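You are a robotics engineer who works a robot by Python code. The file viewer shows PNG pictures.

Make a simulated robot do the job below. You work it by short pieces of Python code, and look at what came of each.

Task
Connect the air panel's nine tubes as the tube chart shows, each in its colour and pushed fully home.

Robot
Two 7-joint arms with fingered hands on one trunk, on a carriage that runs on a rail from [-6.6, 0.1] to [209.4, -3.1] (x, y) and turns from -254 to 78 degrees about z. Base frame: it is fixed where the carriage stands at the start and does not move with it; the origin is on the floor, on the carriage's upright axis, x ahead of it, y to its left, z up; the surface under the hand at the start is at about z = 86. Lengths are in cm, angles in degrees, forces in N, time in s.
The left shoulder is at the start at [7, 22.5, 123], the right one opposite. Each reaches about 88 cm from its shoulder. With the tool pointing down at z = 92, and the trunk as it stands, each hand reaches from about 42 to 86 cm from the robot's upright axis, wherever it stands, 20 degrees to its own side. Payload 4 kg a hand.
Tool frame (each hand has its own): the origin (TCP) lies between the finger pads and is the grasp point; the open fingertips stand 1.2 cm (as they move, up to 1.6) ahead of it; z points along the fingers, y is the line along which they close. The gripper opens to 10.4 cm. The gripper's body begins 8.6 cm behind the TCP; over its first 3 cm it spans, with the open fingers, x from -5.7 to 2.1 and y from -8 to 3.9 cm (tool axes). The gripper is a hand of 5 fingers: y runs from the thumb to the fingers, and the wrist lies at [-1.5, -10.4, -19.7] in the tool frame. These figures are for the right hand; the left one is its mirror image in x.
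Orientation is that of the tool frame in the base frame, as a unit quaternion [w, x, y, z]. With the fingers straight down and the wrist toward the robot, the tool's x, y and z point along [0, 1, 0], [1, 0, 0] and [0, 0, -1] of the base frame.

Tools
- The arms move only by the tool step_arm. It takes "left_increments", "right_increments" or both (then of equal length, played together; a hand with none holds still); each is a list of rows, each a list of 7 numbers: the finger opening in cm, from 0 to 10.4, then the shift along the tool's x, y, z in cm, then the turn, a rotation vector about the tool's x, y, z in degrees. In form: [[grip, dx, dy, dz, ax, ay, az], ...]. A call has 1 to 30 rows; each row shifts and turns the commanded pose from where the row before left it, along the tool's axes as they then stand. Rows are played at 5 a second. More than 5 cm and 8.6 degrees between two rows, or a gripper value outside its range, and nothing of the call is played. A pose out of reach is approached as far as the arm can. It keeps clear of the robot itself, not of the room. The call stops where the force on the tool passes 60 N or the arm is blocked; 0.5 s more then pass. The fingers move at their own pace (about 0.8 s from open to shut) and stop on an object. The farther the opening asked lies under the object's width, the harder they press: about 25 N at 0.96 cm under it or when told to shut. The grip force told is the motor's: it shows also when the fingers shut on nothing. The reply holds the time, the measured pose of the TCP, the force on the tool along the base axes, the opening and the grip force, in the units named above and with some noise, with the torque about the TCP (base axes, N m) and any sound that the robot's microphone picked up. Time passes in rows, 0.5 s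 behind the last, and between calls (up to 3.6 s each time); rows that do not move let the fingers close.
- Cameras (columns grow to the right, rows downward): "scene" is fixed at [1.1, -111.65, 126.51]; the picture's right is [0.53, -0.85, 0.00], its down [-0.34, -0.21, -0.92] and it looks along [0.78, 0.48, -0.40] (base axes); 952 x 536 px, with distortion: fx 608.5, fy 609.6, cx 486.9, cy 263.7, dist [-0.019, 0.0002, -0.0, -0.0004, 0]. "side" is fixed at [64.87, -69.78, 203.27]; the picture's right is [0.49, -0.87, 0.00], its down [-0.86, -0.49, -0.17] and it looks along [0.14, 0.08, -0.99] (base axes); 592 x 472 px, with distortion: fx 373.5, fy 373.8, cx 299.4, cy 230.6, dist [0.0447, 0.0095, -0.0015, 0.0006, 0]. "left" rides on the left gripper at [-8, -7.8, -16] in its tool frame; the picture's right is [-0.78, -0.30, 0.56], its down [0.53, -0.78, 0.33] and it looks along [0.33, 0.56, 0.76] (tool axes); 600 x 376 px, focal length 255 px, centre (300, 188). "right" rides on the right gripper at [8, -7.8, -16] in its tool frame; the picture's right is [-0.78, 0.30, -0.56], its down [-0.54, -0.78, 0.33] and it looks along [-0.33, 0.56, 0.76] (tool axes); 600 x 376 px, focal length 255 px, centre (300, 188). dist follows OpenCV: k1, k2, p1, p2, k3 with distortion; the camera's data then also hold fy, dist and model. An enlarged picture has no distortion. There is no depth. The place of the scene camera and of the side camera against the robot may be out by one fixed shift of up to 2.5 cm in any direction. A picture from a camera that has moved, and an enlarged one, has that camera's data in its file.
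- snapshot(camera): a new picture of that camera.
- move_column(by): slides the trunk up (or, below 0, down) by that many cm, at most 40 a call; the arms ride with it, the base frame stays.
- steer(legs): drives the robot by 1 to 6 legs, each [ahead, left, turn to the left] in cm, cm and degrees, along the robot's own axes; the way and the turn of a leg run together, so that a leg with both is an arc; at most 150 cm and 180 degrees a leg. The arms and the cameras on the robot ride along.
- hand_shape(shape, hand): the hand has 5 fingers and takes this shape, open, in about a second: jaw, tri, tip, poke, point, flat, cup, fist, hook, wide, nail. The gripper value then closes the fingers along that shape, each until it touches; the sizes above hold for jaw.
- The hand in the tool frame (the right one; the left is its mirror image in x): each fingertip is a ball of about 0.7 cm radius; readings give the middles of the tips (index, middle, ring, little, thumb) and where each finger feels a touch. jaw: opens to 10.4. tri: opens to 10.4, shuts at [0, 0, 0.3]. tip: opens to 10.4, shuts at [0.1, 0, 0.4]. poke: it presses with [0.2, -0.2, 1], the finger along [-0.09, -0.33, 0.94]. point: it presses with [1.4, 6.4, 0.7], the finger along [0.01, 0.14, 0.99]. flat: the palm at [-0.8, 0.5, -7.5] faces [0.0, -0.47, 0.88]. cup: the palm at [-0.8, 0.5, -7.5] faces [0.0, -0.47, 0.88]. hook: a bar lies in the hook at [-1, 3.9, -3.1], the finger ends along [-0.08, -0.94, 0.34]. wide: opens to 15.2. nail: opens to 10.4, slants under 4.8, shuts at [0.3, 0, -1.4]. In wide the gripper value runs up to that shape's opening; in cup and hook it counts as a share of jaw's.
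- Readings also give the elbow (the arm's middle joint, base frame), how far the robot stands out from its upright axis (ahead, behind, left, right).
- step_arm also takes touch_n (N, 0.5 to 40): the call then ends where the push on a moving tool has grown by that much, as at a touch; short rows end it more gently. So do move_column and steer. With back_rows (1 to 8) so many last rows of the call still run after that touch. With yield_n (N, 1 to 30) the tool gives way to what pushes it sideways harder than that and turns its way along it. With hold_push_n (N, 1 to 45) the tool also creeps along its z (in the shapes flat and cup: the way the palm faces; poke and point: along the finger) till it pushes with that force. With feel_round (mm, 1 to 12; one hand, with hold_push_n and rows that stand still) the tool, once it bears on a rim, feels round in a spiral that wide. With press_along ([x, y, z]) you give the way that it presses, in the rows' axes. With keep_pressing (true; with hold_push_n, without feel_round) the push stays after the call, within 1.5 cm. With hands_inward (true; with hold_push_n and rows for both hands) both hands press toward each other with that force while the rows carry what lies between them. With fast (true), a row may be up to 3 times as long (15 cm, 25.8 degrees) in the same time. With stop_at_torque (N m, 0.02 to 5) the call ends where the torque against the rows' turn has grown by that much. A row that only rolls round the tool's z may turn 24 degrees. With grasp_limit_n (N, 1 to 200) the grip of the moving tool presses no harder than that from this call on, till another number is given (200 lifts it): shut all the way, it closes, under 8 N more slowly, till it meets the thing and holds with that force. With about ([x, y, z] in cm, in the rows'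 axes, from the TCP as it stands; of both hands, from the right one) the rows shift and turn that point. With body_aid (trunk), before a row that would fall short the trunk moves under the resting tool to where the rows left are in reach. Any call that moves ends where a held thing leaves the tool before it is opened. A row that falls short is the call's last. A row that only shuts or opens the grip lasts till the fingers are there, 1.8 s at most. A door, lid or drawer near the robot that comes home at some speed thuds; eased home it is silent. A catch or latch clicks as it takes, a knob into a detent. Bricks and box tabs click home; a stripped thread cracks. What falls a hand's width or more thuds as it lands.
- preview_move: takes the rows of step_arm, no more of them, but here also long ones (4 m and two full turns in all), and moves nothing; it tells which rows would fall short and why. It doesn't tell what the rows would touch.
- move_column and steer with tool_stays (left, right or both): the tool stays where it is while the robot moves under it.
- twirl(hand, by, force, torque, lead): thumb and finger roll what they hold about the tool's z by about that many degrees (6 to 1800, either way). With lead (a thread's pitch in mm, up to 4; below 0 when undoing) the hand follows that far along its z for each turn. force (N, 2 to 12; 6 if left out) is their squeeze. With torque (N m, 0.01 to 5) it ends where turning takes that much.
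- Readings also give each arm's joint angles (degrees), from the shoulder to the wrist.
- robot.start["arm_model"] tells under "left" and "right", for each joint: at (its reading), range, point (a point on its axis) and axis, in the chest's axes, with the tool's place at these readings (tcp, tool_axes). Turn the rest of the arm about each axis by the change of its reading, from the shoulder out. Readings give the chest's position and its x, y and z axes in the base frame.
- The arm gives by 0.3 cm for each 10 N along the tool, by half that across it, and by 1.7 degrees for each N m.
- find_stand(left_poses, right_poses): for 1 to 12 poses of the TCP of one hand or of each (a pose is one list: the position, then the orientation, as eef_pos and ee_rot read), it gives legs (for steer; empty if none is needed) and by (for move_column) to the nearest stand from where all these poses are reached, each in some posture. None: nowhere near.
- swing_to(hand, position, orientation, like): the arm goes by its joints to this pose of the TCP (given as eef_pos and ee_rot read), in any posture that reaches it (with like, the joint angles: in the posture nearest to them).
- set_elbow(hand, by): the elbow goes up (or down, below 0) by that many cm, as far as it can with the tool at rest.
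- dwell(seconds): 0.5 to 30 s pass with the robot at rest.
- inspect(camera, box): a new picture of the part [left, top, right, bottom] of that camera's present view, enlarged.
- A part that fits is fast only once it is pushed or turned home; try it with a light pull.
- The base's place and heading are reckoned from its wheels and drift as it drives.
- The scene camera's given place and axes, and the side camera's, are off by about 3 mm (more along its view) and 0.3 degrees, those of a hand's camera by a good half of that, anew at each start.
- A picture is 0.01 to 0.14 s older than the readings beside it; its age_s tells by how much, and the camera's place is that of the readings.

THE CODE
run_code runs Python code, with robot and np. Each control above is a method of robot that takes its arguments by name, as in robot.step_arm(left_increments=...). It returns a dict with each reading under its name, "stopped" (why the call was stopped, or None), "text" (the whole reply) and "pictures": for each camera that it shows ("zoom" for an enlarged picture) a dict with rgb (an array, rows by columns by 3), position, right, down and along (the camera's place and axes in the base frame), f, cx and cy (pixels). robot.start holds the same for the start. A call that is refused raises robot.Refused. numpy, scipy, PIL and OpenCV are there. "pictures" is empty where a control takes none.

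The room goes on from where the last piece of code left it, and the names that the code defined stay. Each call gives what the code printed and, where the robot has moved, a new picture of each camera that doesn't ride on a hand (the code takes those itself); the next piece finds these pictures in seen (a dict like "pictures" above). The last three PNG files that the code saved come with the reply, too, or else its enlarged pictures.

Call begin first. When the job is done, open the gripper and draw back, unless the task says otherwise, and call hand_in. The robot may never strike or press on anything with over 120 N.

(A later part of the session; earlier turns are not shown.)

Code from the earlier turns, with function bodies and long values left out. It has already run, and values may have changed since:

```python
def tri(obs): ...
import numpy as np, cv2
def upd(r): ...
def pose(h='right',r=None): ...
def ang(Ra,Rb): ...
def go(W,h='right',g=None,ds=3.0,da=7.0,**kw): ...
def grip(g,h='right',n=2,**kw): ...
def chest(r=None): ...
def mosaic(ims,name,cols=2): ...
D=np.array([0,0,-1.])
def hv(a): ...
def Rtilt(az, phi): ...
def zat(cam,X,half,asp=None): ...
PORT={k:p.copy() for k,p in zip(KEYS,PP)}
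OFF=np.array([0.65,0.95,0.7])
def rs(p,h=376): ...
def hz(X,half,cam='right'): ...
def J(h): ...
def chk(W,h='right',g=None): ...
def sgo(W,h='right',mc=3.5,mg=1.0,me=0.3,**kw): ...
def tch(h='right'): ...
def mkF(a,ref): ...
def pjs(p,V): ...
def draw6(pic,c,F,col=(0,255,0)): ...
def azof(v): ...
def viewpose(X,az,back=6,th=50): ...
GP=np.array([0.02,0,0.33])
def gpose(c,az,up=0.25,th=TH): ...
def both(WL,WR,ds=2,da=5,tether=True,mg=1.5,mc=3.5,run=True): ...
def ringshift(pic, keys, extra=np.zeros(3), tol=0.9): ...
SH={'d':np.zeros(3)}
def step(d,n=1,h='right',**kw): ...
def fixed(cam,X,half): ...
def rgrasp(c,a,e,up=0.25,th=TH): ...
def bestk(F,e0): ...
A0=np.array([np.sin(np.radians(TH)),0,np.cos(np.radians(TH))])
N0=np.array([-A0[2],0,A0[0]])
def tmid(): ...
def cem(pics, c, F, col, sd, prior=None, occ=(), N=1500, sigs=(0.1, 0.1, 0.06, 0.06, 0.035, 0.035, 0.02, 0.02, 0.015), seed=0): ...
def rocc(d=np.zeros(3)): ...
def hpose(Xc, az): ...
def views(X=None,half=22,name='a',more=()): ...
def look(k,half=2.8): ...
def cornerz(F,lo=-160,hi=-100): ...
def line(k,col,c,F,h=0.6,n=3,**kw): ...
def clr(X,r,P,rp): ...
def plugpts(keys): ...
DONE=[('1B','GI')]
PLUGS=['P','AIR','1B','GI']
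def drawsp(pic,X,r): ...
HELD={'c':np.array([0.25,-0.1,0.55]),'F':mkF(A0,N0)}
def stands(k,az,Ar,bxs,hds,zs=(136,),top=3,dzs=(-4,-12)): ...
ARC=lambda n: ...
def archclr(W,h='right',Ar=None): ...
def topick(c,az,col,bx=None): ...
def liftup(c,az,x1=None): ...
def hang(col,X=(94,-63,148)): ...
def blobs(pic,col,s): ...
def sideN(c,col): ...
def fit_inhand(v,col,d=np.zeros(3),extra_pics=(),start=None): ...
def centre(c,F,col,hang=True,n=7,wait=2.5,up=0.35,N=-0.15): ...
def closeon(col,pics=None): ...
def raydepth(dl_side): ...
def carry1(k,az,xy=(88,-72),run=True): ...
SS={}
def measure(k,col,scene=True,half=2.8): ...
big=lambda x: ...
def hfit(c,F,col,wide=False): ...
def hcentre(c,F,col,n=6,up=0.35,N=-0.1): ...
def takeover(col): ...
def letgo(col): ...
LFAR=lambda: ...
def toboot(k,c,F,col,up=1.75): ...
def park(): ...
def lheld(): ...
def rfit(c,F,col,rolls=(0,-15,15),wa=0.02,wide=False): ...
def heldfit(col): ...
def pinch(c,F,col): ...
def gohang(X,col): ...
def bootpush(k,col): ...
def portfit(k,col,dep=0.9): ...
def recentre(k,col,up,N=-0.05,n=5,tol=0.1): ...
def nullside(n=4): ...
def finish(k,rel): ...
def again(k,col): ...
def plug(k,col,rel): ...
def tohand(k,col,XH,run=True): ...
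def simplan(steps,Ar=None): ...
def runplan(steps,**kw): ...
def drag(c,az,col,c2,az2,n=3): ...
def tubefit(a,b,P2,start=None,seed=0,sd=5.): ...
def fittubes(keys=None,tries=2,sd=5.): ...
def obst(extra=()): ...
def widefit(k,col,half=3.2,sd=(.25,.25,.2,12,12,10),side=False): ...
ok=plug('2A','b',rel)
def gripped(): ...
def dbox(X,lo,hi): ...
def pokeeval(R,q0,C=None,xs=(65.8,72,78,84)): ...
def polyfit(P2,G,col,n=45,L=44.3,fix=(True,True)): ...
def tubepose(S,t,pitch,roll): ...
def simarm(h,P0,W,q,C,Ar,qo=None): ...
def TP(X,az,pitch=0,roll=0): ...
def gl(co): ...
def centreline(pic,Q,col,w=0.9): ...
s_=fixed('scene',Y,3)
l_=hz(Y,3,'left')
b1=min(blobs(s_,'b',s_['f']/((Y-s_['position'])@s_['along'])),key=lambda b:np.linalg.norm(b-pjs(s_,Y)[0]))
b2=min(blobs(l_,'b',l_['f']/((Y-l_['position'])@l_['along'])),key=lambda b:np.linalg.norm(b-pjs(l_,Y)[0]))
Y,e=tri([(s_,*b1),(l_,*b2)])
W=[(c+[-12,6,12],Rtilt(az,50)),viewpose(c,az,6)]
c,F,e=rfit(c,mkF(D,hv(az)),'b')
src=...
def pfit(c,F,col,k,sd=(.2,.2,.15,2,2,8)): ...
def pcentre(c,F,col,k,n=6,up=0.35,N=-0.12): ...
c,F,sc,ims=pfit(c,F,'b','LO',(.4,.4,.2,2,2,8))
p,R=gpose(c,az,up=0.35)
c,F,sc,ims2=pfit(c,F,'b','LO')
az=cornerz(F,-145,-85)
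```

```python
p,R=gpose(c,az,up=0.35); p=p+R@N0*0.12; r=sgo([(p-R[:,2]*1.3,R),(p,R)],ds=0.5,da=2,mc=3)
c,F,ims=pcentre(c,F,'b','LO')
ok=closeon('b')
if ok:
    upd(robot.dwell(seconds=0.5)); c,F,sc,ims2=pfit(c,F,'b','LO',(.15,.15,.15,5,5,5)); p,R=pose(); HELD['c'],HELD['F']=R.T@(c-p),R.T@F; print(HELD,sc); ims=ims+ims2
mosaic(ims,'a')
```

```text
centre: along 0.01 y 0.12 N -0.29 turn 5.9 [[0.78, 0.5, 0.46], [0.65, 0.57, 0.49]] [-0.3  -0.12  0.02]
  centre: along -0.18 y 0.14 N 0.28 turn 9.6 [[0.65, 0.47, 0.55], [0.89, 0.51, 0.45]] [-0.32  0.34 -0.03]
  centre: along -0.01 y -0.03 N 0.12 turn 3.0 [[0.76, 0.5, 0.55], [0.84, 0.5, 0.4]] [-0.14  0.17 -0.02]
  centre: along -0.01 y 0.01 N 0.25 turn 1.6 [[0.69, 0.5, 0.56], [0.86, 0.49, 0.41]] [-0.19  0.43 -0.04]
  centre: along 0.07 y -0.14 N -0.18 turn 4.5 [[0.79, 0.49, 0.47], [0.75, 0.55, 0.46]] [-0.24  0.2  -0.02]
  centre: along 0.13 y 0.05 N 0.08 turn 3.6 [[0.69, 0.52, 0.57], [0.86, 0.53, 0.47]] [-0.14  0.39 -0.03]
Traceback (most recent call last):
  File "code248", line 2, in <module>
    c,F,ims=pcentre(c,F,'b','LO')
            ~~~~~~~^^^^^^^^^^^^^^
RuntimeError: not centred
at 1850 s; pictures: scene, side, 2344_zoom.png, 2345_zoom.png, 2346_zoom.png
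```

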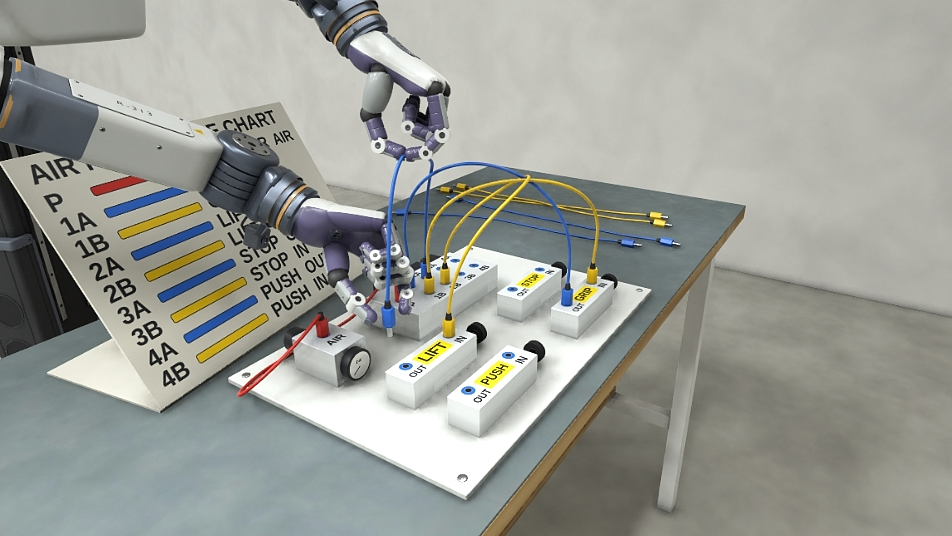

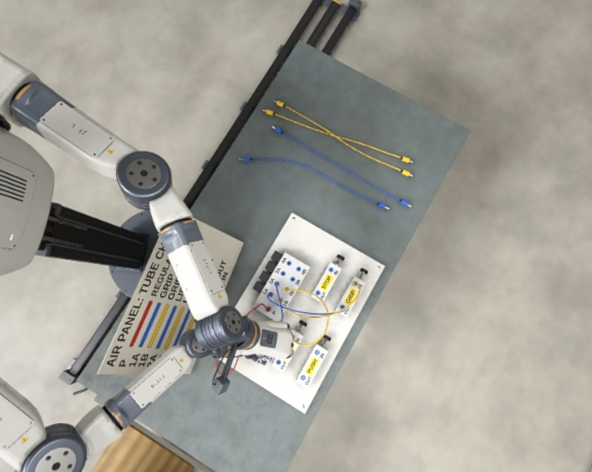

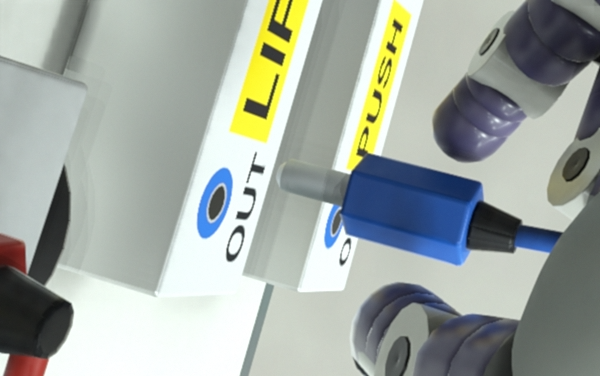

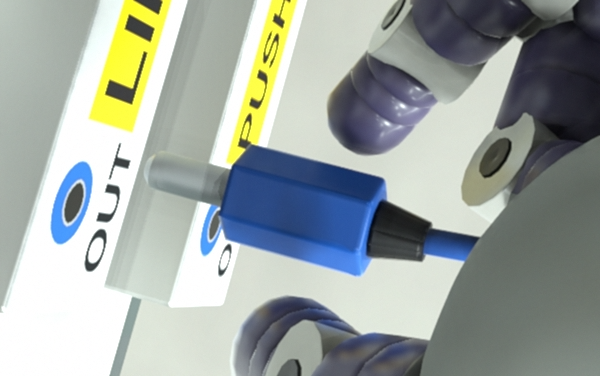

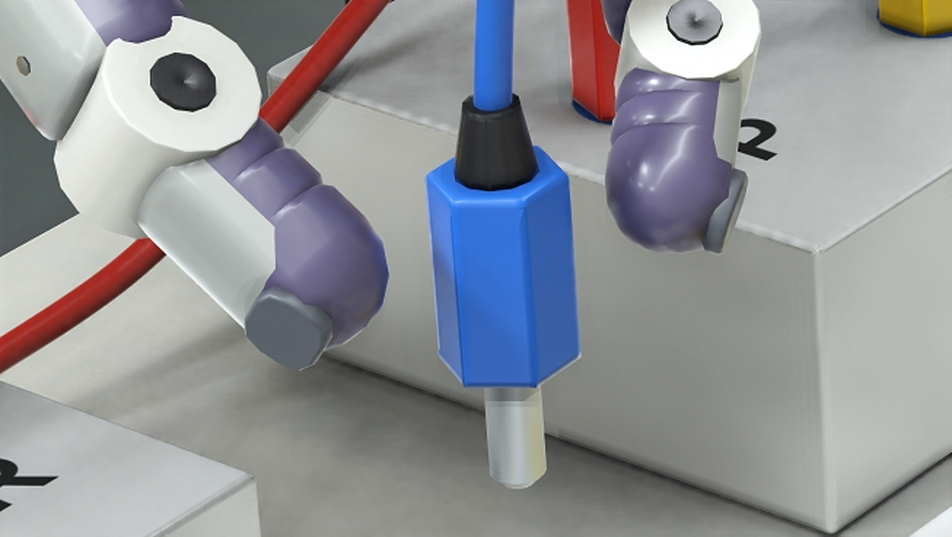

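```python
want=GP+A0*0.35-N0*0.08+[0,0.03,0]
for j in range(4):
    E=[]
    for i in range(2):
        upd(robot.dwell(seconds=0.8)); p,R=pose(); c,F,sc,ims=pfit(c,F,'b','LO',(.15,.15,.12,2,2,5)); er=R.T@(c-p)-want; E.append(er); print(round(er@A0,2),round(er[1],2),round(er@N0,2),round(cornerz(F,-145,-85)),round(azof(R@N0)),sc)
    er=np.mean(E,0)
    if abs(er@N0)<0.12 and abs(er@A0)<0.16 and abs(er[1])<0.2: break
    step(R@er*0.5,n=3)
mosaic(ims,'a')
```

```text
0.13 0.05 0.04 -118 -114 [[0.68, 0.53, 0.56], [0.87, 0.52, 0.45]]
0.14 0.05 0.04 -118 -114 [[0.7, 0.51, 0.56], [0.86, 0.52, 0.47]]
at 1852 s; pictures: scene, side, a.png
```

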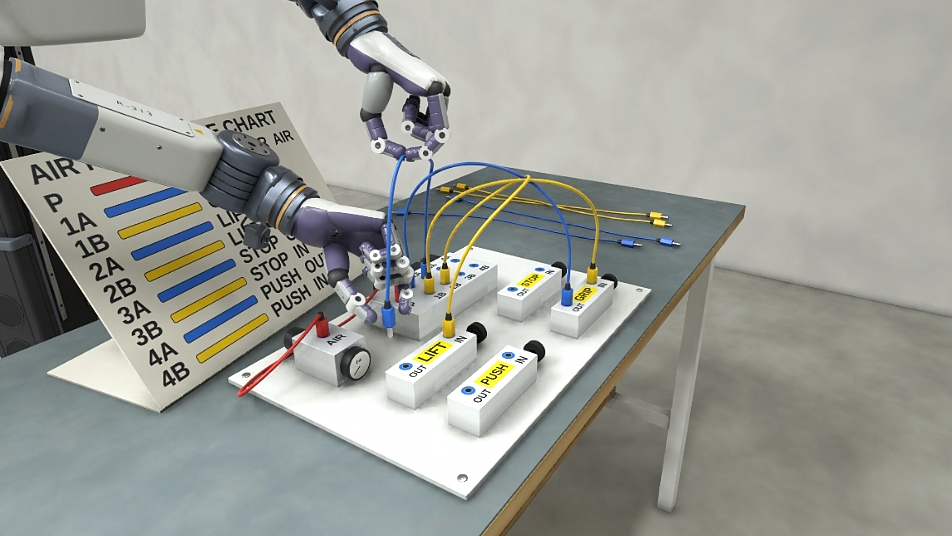

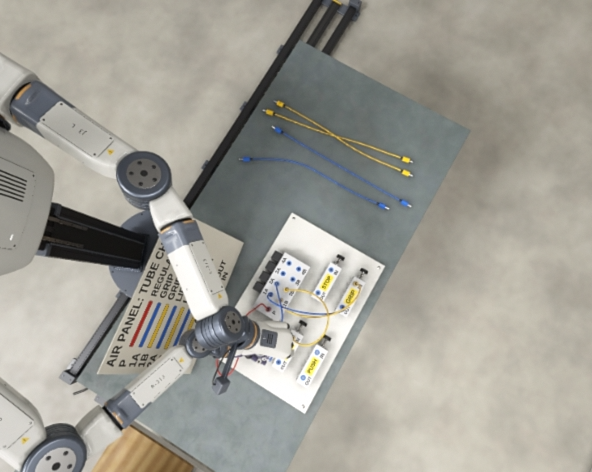

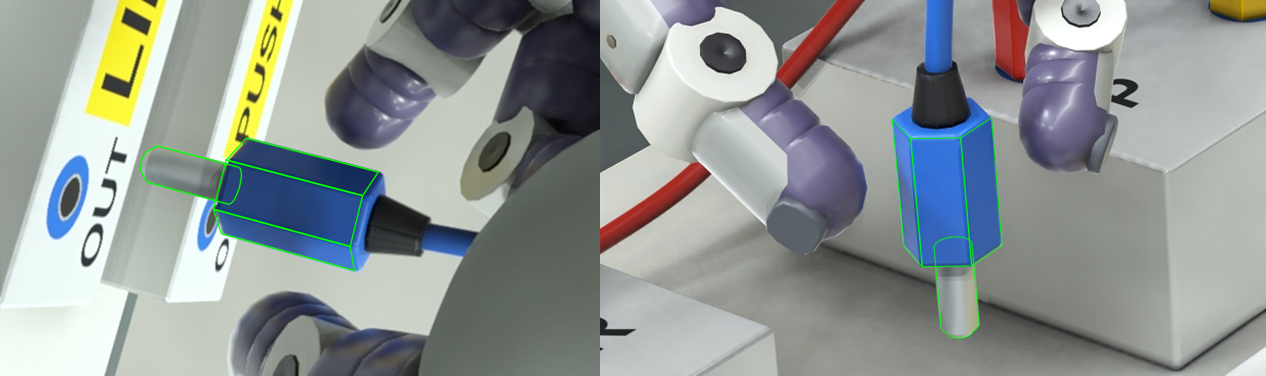

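```python
ok=closeon('b'); print(ok)
if ok:
    upd(robot.dwell(seconds=0.5)); c,F,sc,ims=pfit(c,F,'b','LO',(.15,.15,.15,5,5,5)); p,R=pose(); HELD['c'],HELD['F']=R.T@(c-p),R.T@F; print(HELD,sc); mosaic(ims,'a')
```

```text
r touch [[0.08, 0.72, 0.38], [0.05, -0.54, 0.3]]  tips [0.13, 1.1, 0.39] [0.03, -1.05, 0.28] w 0.48 24.5 F [0.03, 0.1, 0.14]
True
{'c': array([0.42, 0.06, 0.6 ]), 'F': array([[-0.66,  0.03,  0.75],
       [-0.12, -0.99, -0.07],
       [ 0.74, -0.14,  0.66]])} [[0.41, 0.51, 0.57], [0.59, 0.54, 0.46]]
at 1860 s; pictures: scene, side, a.png
```

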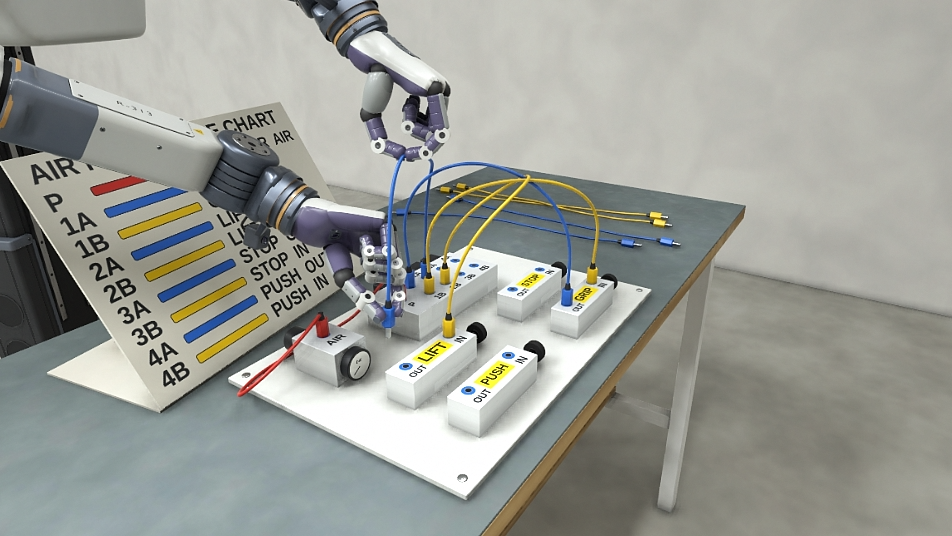

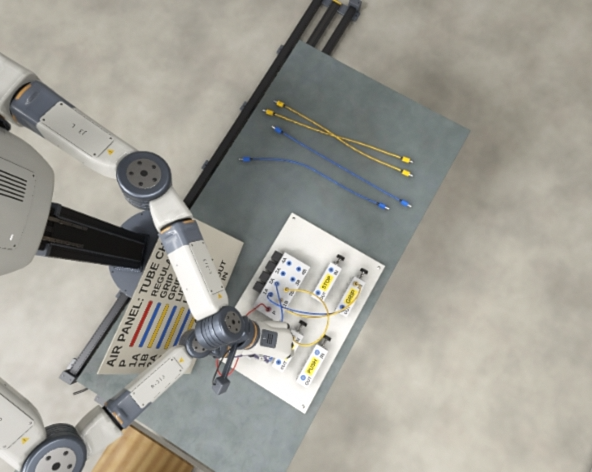

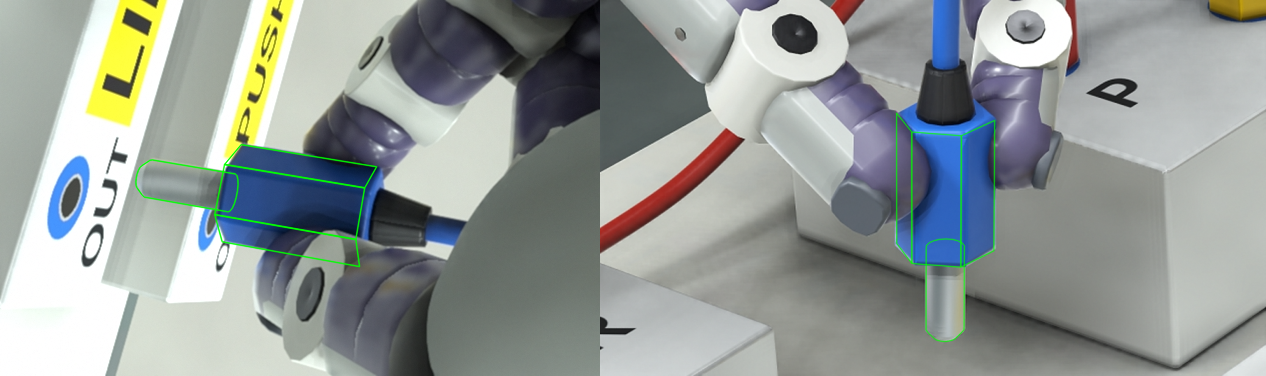

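```python
W=[hpose(PORT['LO']-SH['d']+[0,0,4.4],-118)]; WL=[TP([50.3,-72.3,110.3],22,-12)]
print(both(WL,W,run=False),archclr(WL,'left'),archclr(W))
both(WL,W,tether=False,ds=0.5,da=2); tch(); tch('left')
rel,c,F,ims=measure('LO','b',half=3.2); mosaic(ims,'a')
```

```text
{'chart': 6.0, 'err': 1.5, 'gap': 8.2, 'low': 98.8, 'span': 14.5} arch 4.0 at 2/2, plugs 14.6 arch 3.0 at 3/3, plugs 4.2
BOTH NOT SAFE {'chart': 5.3, 'err': 1.5, 'gap': 8.2, 'low': 98.8, 'span': 15.0}
Traceback (most recent call last):
  File "code251", line 3, in <module>
    both(WL,W,tether=False,ds=0.5,da=2); tch(); tch('left')
    ~~~~^^^^^^^^^^^^^^^^^^^^^^^^^^^^^^^
  File "code71", line 19, in both
    if o['chart']<mc or o['err']>0.3 or o['gap']<mg or o['low']<88 or (tether and o['span']>42.5): print('BOTH NOT SAFE',o); raise RuntimeError('unsafe')
                                                                                                                             ^^^^^^^^^^^^^^^^^^^^^^^^^^^^
RuntimeError: unsafe
at 1860 s; pictures: none, as the robot has not moved
```

```python
print(J('left'))
for a_,pi_ in ((22,0),(10,5),(22,10),(10,15)):
    WL=[TP([50.3,-72.3,110.3],a_,pi_)]; print(a_,pi_,both(WL,W,run=False),archclr(WL,'left'),chk(WL+[TP([50.3,-72.3,108],a_,pi_)],'left'))
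```

```text
[ 76.  -21.1 -83.7  37.1  43.5 -59.4  71.3]
22 0 {'chart': 5.7, 'err': 3.4, 'gap': 8.3, 'low': 98.8, 'span': 14.5} arch 5.0 at 3/3, plugs 14.5 {'chart': 12.5, 'err': 3.7, 'gap': 6.1, 'low': 112.7, 'jm': 3.0, 'q': [73, -20, -90, 39, 39, -57, 72], 'pv': 'left hand would fall short: row 1, 2, 3 (row 1: the arm is stretched; short by 1.3 cm and 6.0 degrees; no clear posture reaches the last pose from here; with body_aid the robot looks for a place from which the rows are in reach)'}
10 5 {'chart': 5.4, 'err': 3.3, 'gap': 8.5, 'low': 98.8, 'span': 14.7} arch 5.6 at 3/6, plugs 14.6 {'chart': 12.6, 'err': 3.5, 'gap': 6.3, 'low': 112.8, 'jm': 3.0, 'q': [74, -20, -90, 38, 41, -54, 59], 'pv': "left hand would fall short: row 1, 2, 3, 4 (row 1: the arm would meet the robot's body; short by 0.8 cm and 7.0 degrees; no clear posture reaches the last pose from here; with body_aid the robot looks for a place from which the rows are in reach)"}
22 10 {'chart': 5.4, 'err': 5.1, 'gap': 8.1, 'low': 98.8, 'span': 14.7} arch 5.6 at 6/6, plugs 14.6 {'chart': 12.4, 'err': 5.3, 'gap': 6.1, 'low': 113.0, 'jm': 3.0, 'q': [73, -20, -90, 41, 35, -62, 70], 'pv': 'left hand would fall short: row 1, 2, 3, 4, 5 (row 1: the arm is stretched; short by 0.6 cm and 5.0 degrees; no clear posture reaches the last pose from here; with body_aid the robot looks for a place from which the rows are in reach)'}
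10 15 {'chart': 5.3, 'err': 4.7, 'gap': 7.0, 'low': 98.8, 'span': 14.7} arch 5.8 at 6/8, plugs 14.7 {'chart': 12.3, 'err': 4.9, 'gap': 5.3, 'low': 113.0, 'jm': 3.0, 'q': [73, -20, -90, 41, 34, -59, 57], 'pv': "left hand would fall short: row 1, 2, 3, 4, 5, 6 (row 1: the arm would meet the robot's body; short by 0.5 cm and 6.0 degrees; no clear posture reaches the last pose from here; with body_aid the robot looks for a place from which the rows are in reach)"}
at 1860 s; pictures: scene, side
```

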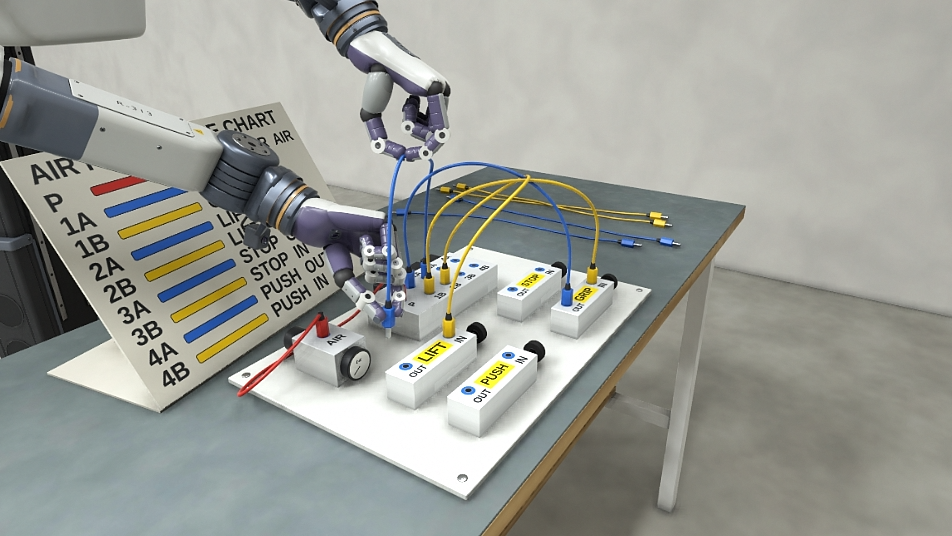

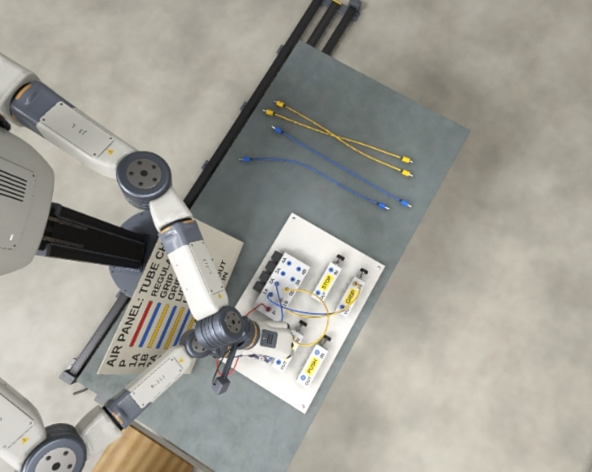

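```python
WL=[TP([51.2,-70.2,109.6],22,-16)]; print(chk(WL+[TP([51.2,-70.2,107.3],22,-16)],'left'),archclr(WL+[TP([51.2,-70.2,107.3],22,-16)],'left'))
both(WL,W,tether=False,ds=0.5,da=2); tch(); tch('left')
rel,c,F,ims=measure('LO','b',half=3.2); mosaic(ims,'a')
```

```text
{'chart': 11.1, 'err': 0.0, 'gap': 5.0, 'low': 111.2, 'jm': 4.5, 'q': [71, -18, -85, 38, 41, -53, 75], 'pv': 'every row is in reach'} arch 1.1 at 4/4, plugs 11.6
   r touch [[0.1, 0.74, 0.39], [-0.05, -0.58, 0.42]]  tips [0.13, 1.1, 0.39] [0.03, -1.05, 0.28] w 0.46 24.2 F [-0.2, -1.1, -0.5]
   l touch None  tips [-0.5, 0.42, -1.37] [-0.09, -0.85, -1.58] w 0.0 7.2 F [0.4, 0.2, 0.3]
LO tip-port [-0.03 -0.1   1.72] axis [-0.   -0.01 -1.  ] rings ['LO'] d [-0.17  0.32  0.07] t -0.2 lat -0.04 margin 28.9 in-hand [0.35 0.08 0.58] [ 0.74 -0.07  0.67] [[0.49, 0.53, 0.52]]
at 1863 s; pictures: scene, side, a.png
```

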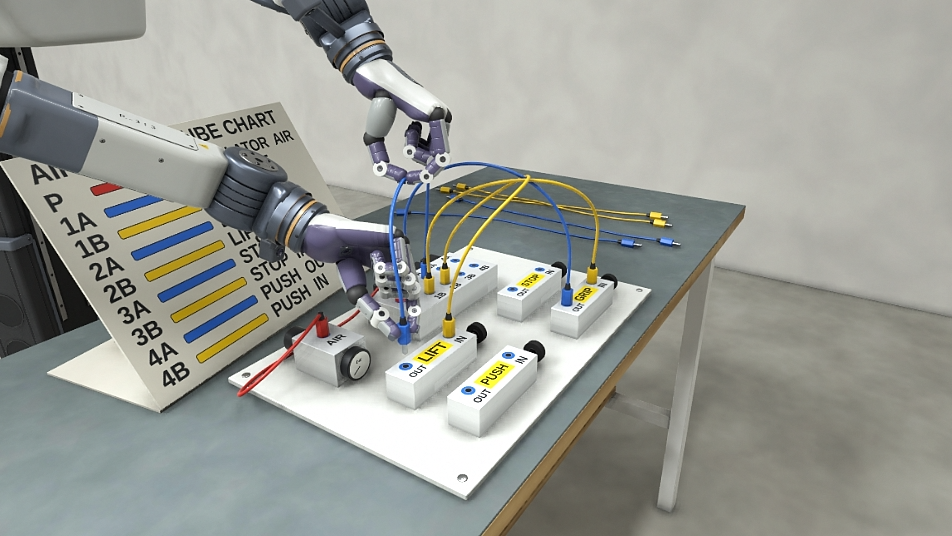

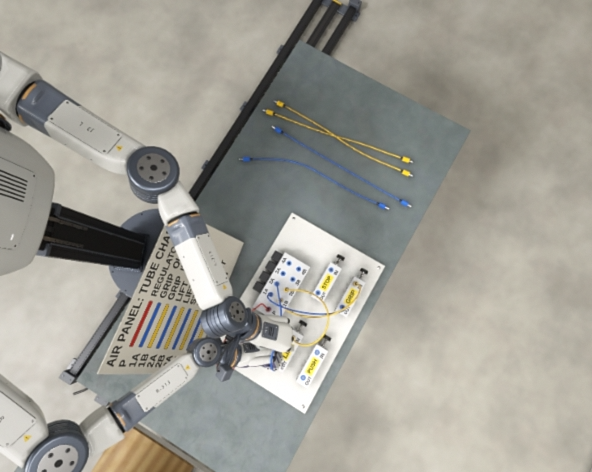

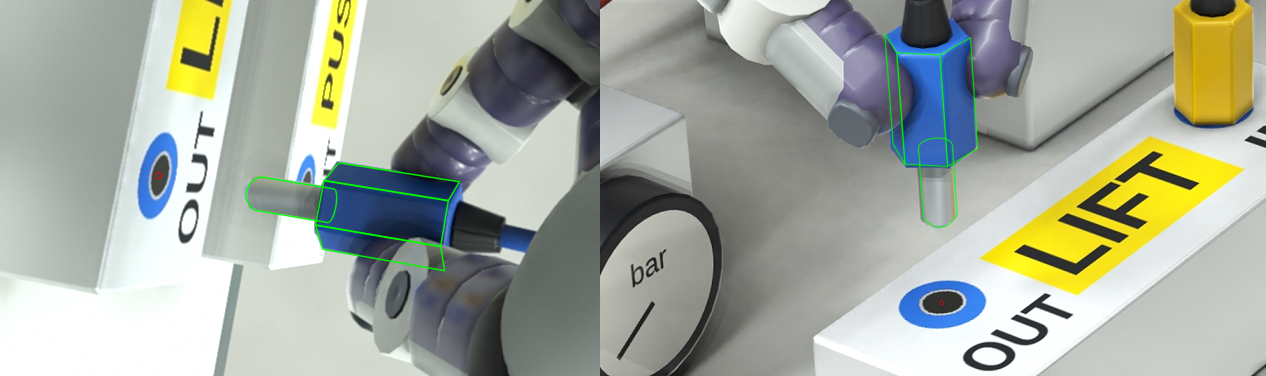

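```python
sgo([TP([51.2,-70.2,108.3],22,-16)],'left',ds=0.5)
rel,c,F,ims=line('LO','b',c,F); sgo([TP([51.2,-70.2,107.0],22,-16)],'left',ds=0.5); rel,c,F,ims=measure('LO','b'); mosaic(ims+[rs(fixed('scene',[49,-71,101],11))],'a'); tch()
```

```text
LO tip-port [ 0.06 -0.05  0.68] axis [ 0.01 -0.02 -1.  ] rings ['LO'] d [-0.16  0.29 -0.  ] t 0.16 lat -0.04 margin 22.1 in-hand [0.32 0.05 0.59] [ 0.73 -0.06  0.68] [[0.47, 0.5, 0.42]]
LO tip-port [ 0.05 -0.07  0.68] axis [ 0.   -0.02 -1.  ] rings ['LO'] d [-0.16  0.27 -0.01] t 0.02 lat -0.04 margin 22.8 in-hand [0.31 0.07 0.59] [ 0.73 -0.06  0.68] [[0.45, 0.49, 0.48]]
   r touch [[0.12, 0.66, 0.33], [-0.02, -0.54, 0.39]]  tips [0.13, 1.1, 0.39] [0.03, -1.05, 0.28] w 0.45 25.6 F [0.4, -0.11, 0.01]
at 1868 s; pictures: scene, side, a.png
```

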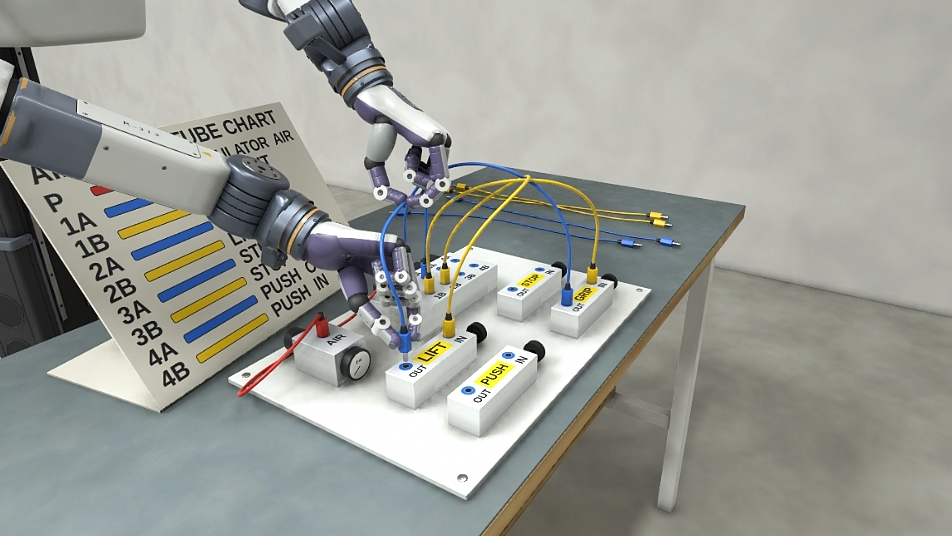

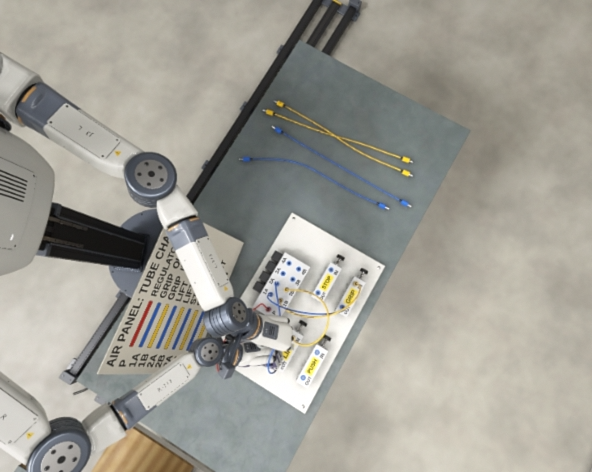

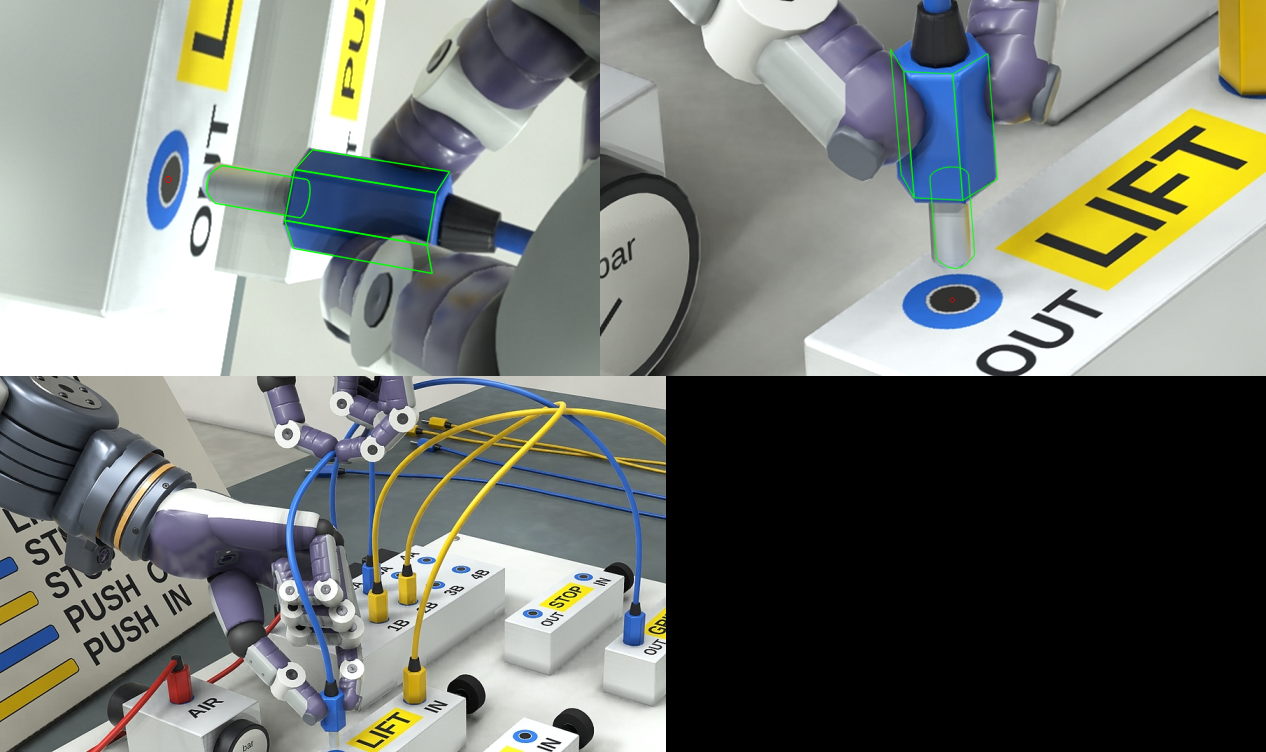

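```python
ok=plug('LO','b',rel); print(ok)
```

```text
STOPPED: stopped in row 9 (right hand): the force on the tool changed by as much as was asked; the commanded pose now lies on the row's line, as far along as the tool got
depth 0.66 [0.0, 0.0, 0.3]
depth 1.03 [0.3, -0.1, 7.4] {} []
   r touch [[0.04, 0.77, 0.42], [-0.03, -0.42, 0.27]]  tips [0.13, 1.1, 0.39] [-0.1, -1.03, 0.3] w 0.45 25.1 F [0.38, -0.31, 5.45]
push 27 depth 2.14 [-1.7, 4.7, 21.9] []
   r touch [[0.07, 0.69, 0.43], [-0.96, -0.38, 0.13]]  tips [0.13, 1.1, 0.39] [-0.98, -0.88, 0.15] w 0.45 24.4 F [-0.93, 2.92, 18.26]
[2.88 0.98 1.39]
LO gap 0.43 axis [ 0.01  0.04 -1.  ] roll -14 in tool [-0.45  0.13  0.02] cam shift [ 0.04 -0.02] [0.79, 0.83]
LO gap 0.42 axis [ 0.01  0.03 -1.  ] roll -14 in tool [-0.45  0.13  0.01] cam shift [-0.    0.01] [0.79, 0.81]
LO gap 0.42 axis [ 0.01  0.03 -1.  ] roll -14 in tool [0.43 0.3  0.47] cam shift [0.05 0.04] [0.62, 0.84]
LO gap 0.45 axis [ 0.02  0.04 -1.  ] roll -21 in tool [0.52 0.27 0.64] cam shift [ 0.21 -0.04] [0.58, 0.74]
LO gap 0.45 axis [ 0.02  0.04 -1.  ] roll -20 in tool [ 0.29 -0.    0.66] cam shift [-0.16  0.04] [0.59, 0.7]
  centred [-0.15 -0.03  0.05]
   r touch [[-0.03, 0.63, 0.42], [0.09, -0.82, 0.18]]  tips [0.07, 0.91, 0.27] [-0.04, -1.12, 0.33] w 0.87 24.8 F [-1.16, 1.95, -0.01]
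push 27 depth 2.36 [-1.1, 4.4, 22.2] []
[2.13 2.22 1.08]
NOT HOME LO
False
at 1909 s; pictures: scene, side, a.png
```

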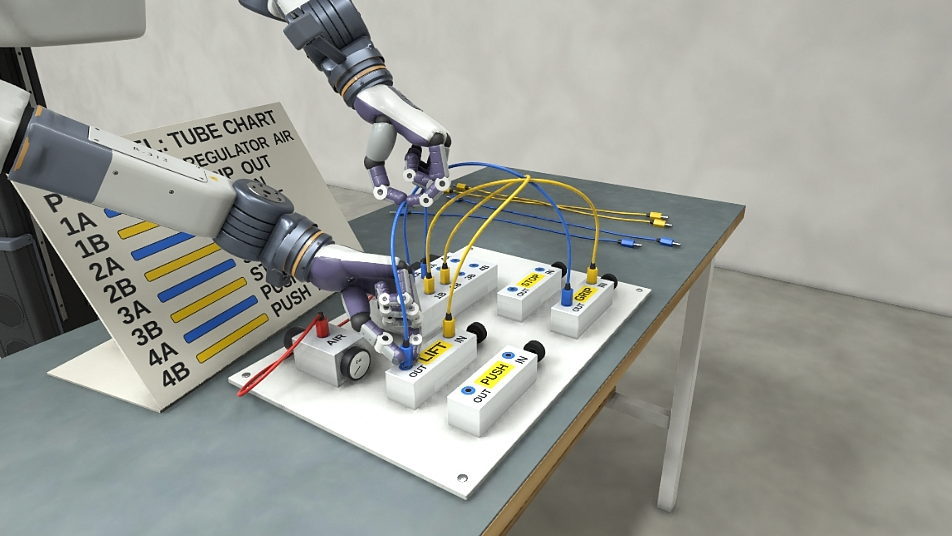

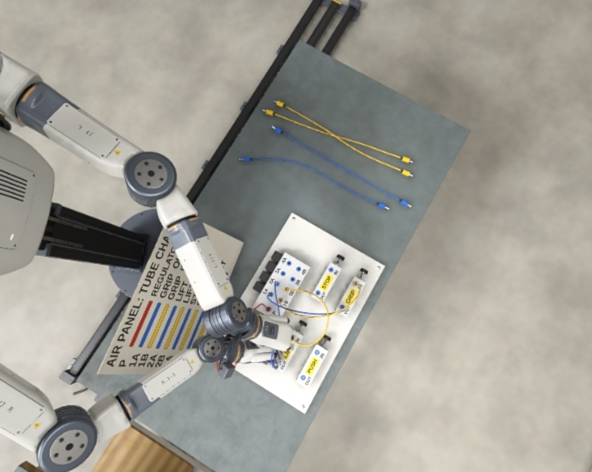

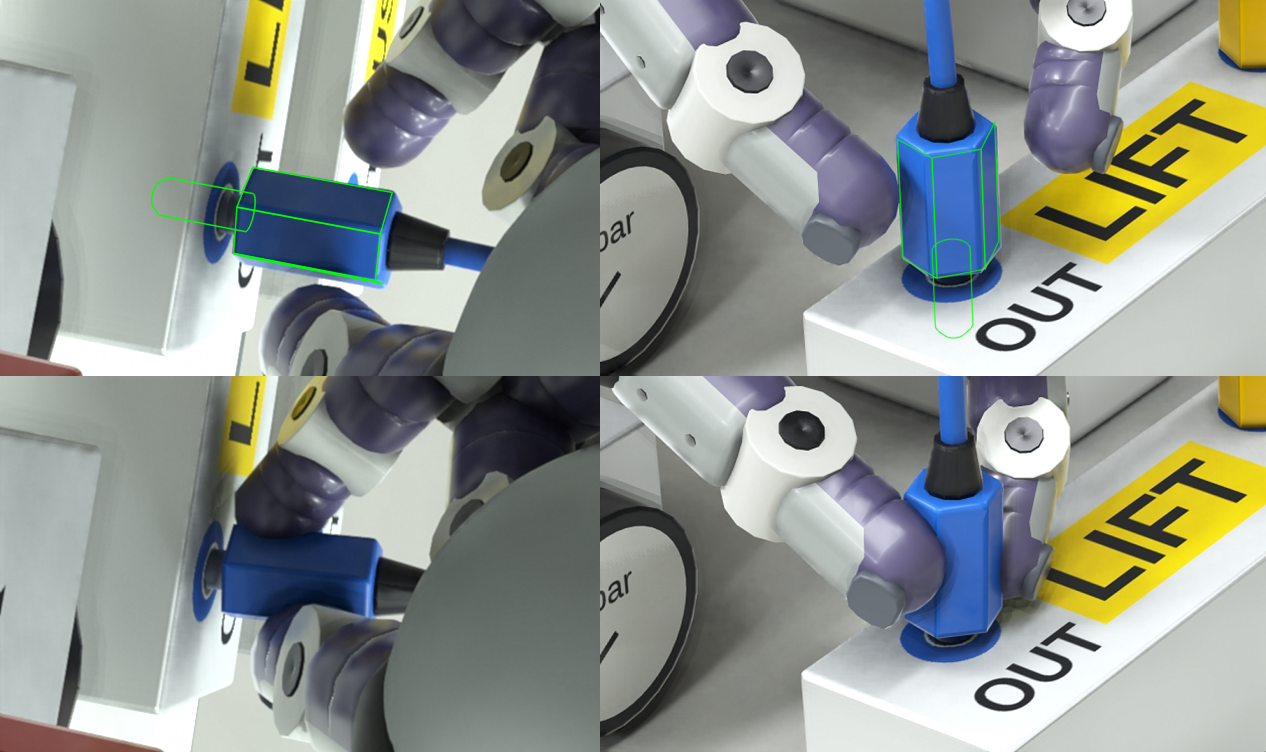

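```python
ok,ims=bootpush('LO','b'); print(ok); mosaic(ims+look('LO'),'a')
```

```text
LO gap 0.38 axis [ 0.01  0.04 -1.  ] roll -20 in tool [-0.46  0.03  0.08] cam shift [-0.22  0.01] [0.81, 0.78]
boot offset [ 0.1   0.05 -0.04]
   r touch [[0.35, 0.21, 0.42], [0.19, -0.28, 0.3]]  tips [0.17, 0.71, 0.57] [-0.04, -0.88, 0.38] w 0.0 3.7 F [0.33, 0.27, -0.09]
   r touch [[0.36, 0.22, 0.21], [0.14, -0.33, 0.08]]  tips [0.19, 0.49, 0.39] [-0.23, -0.41, 0.19] w 0.0 8.4 F [-0.11, -1.31, 0.76]
push 27 depth 0.74 [-0.3, -5.5, 26.7] ['heard: snap']
   r touch [[0.29, 0.06, 0.27], [0.0, -0.04, -0.18]]  tips [0.19, 0.19, 0.33] [-0.57, 0.12, -0.01] w 0.0 21.8 F [0.33, -4.9, 20.96]
[ 1.13 -6.33  1.18]
True
at 1929 s; pictures: scene, side, a.png
```

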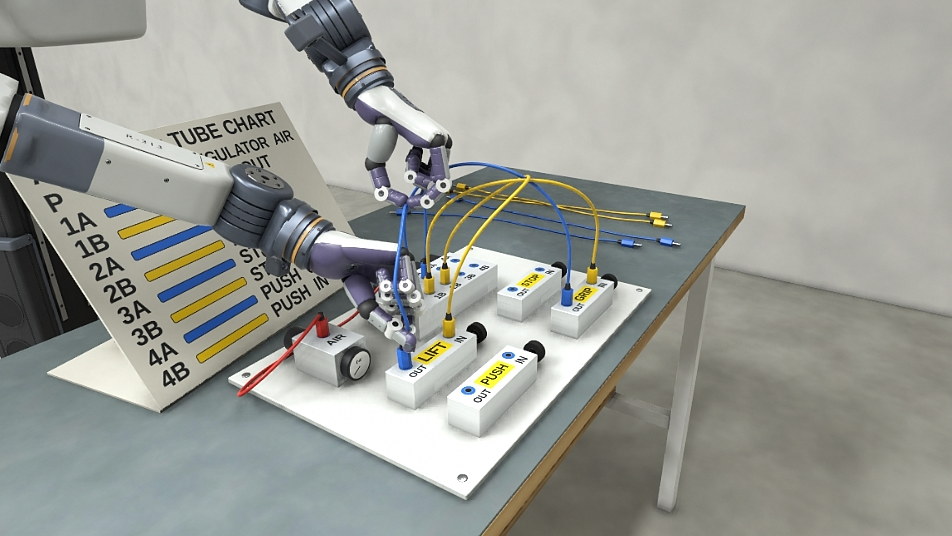

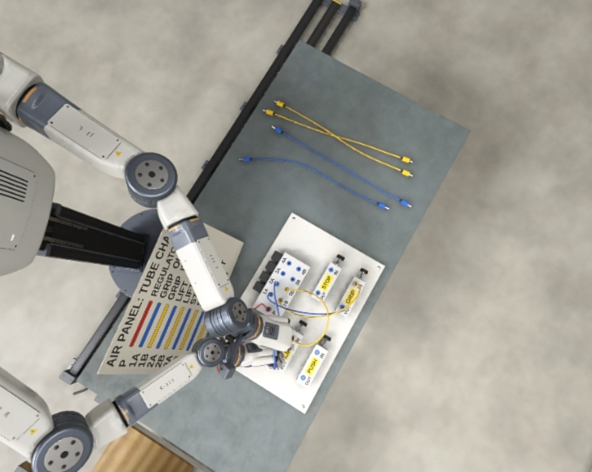

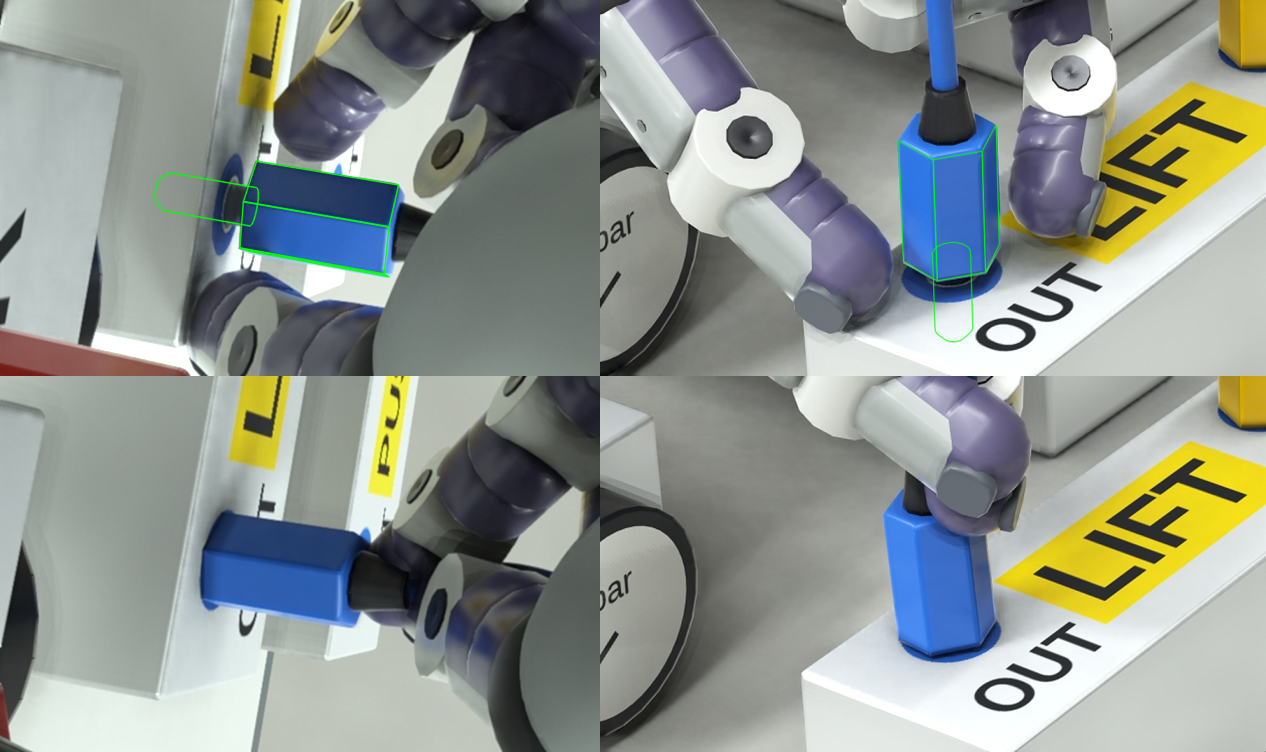

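```python
grip(2.2,n=3); p,R=pose(); sgo([(p+[0,0,0.7]-R[:,2]*1,R),(p+[0,0,1.5]-R[:,2]*4,R)],ds=0.7,mc=3); tch()
PLUGS.append('LO'); DONE.append(('2A','LO'))
a1=look('LO')
grip(2.6,'left',n=4); upd(robot.dwell(seconds=1)); pL,RL=pose('left')
a2=fixed('scene',[53,-68,104],12)
sgo([(pL+[1,1,4],RL),TP([56,-64,120],15,-5),TP([76,-52,124],10,0)],'left',ds=1.2,da=4); upd(robot.dwell(seconds=1))
views([56,-70,100],17,more=[a2]+a1)
```

```text
miss 0.36 0.8
   r touch None  tips [0.03, 1.81, 0.42] [0.04, -1.92, 0.29] w 2.35 0.1 F [-0.4, -0.5, -1.9]
at 1945 s; pictures: scene, side, a.png
```

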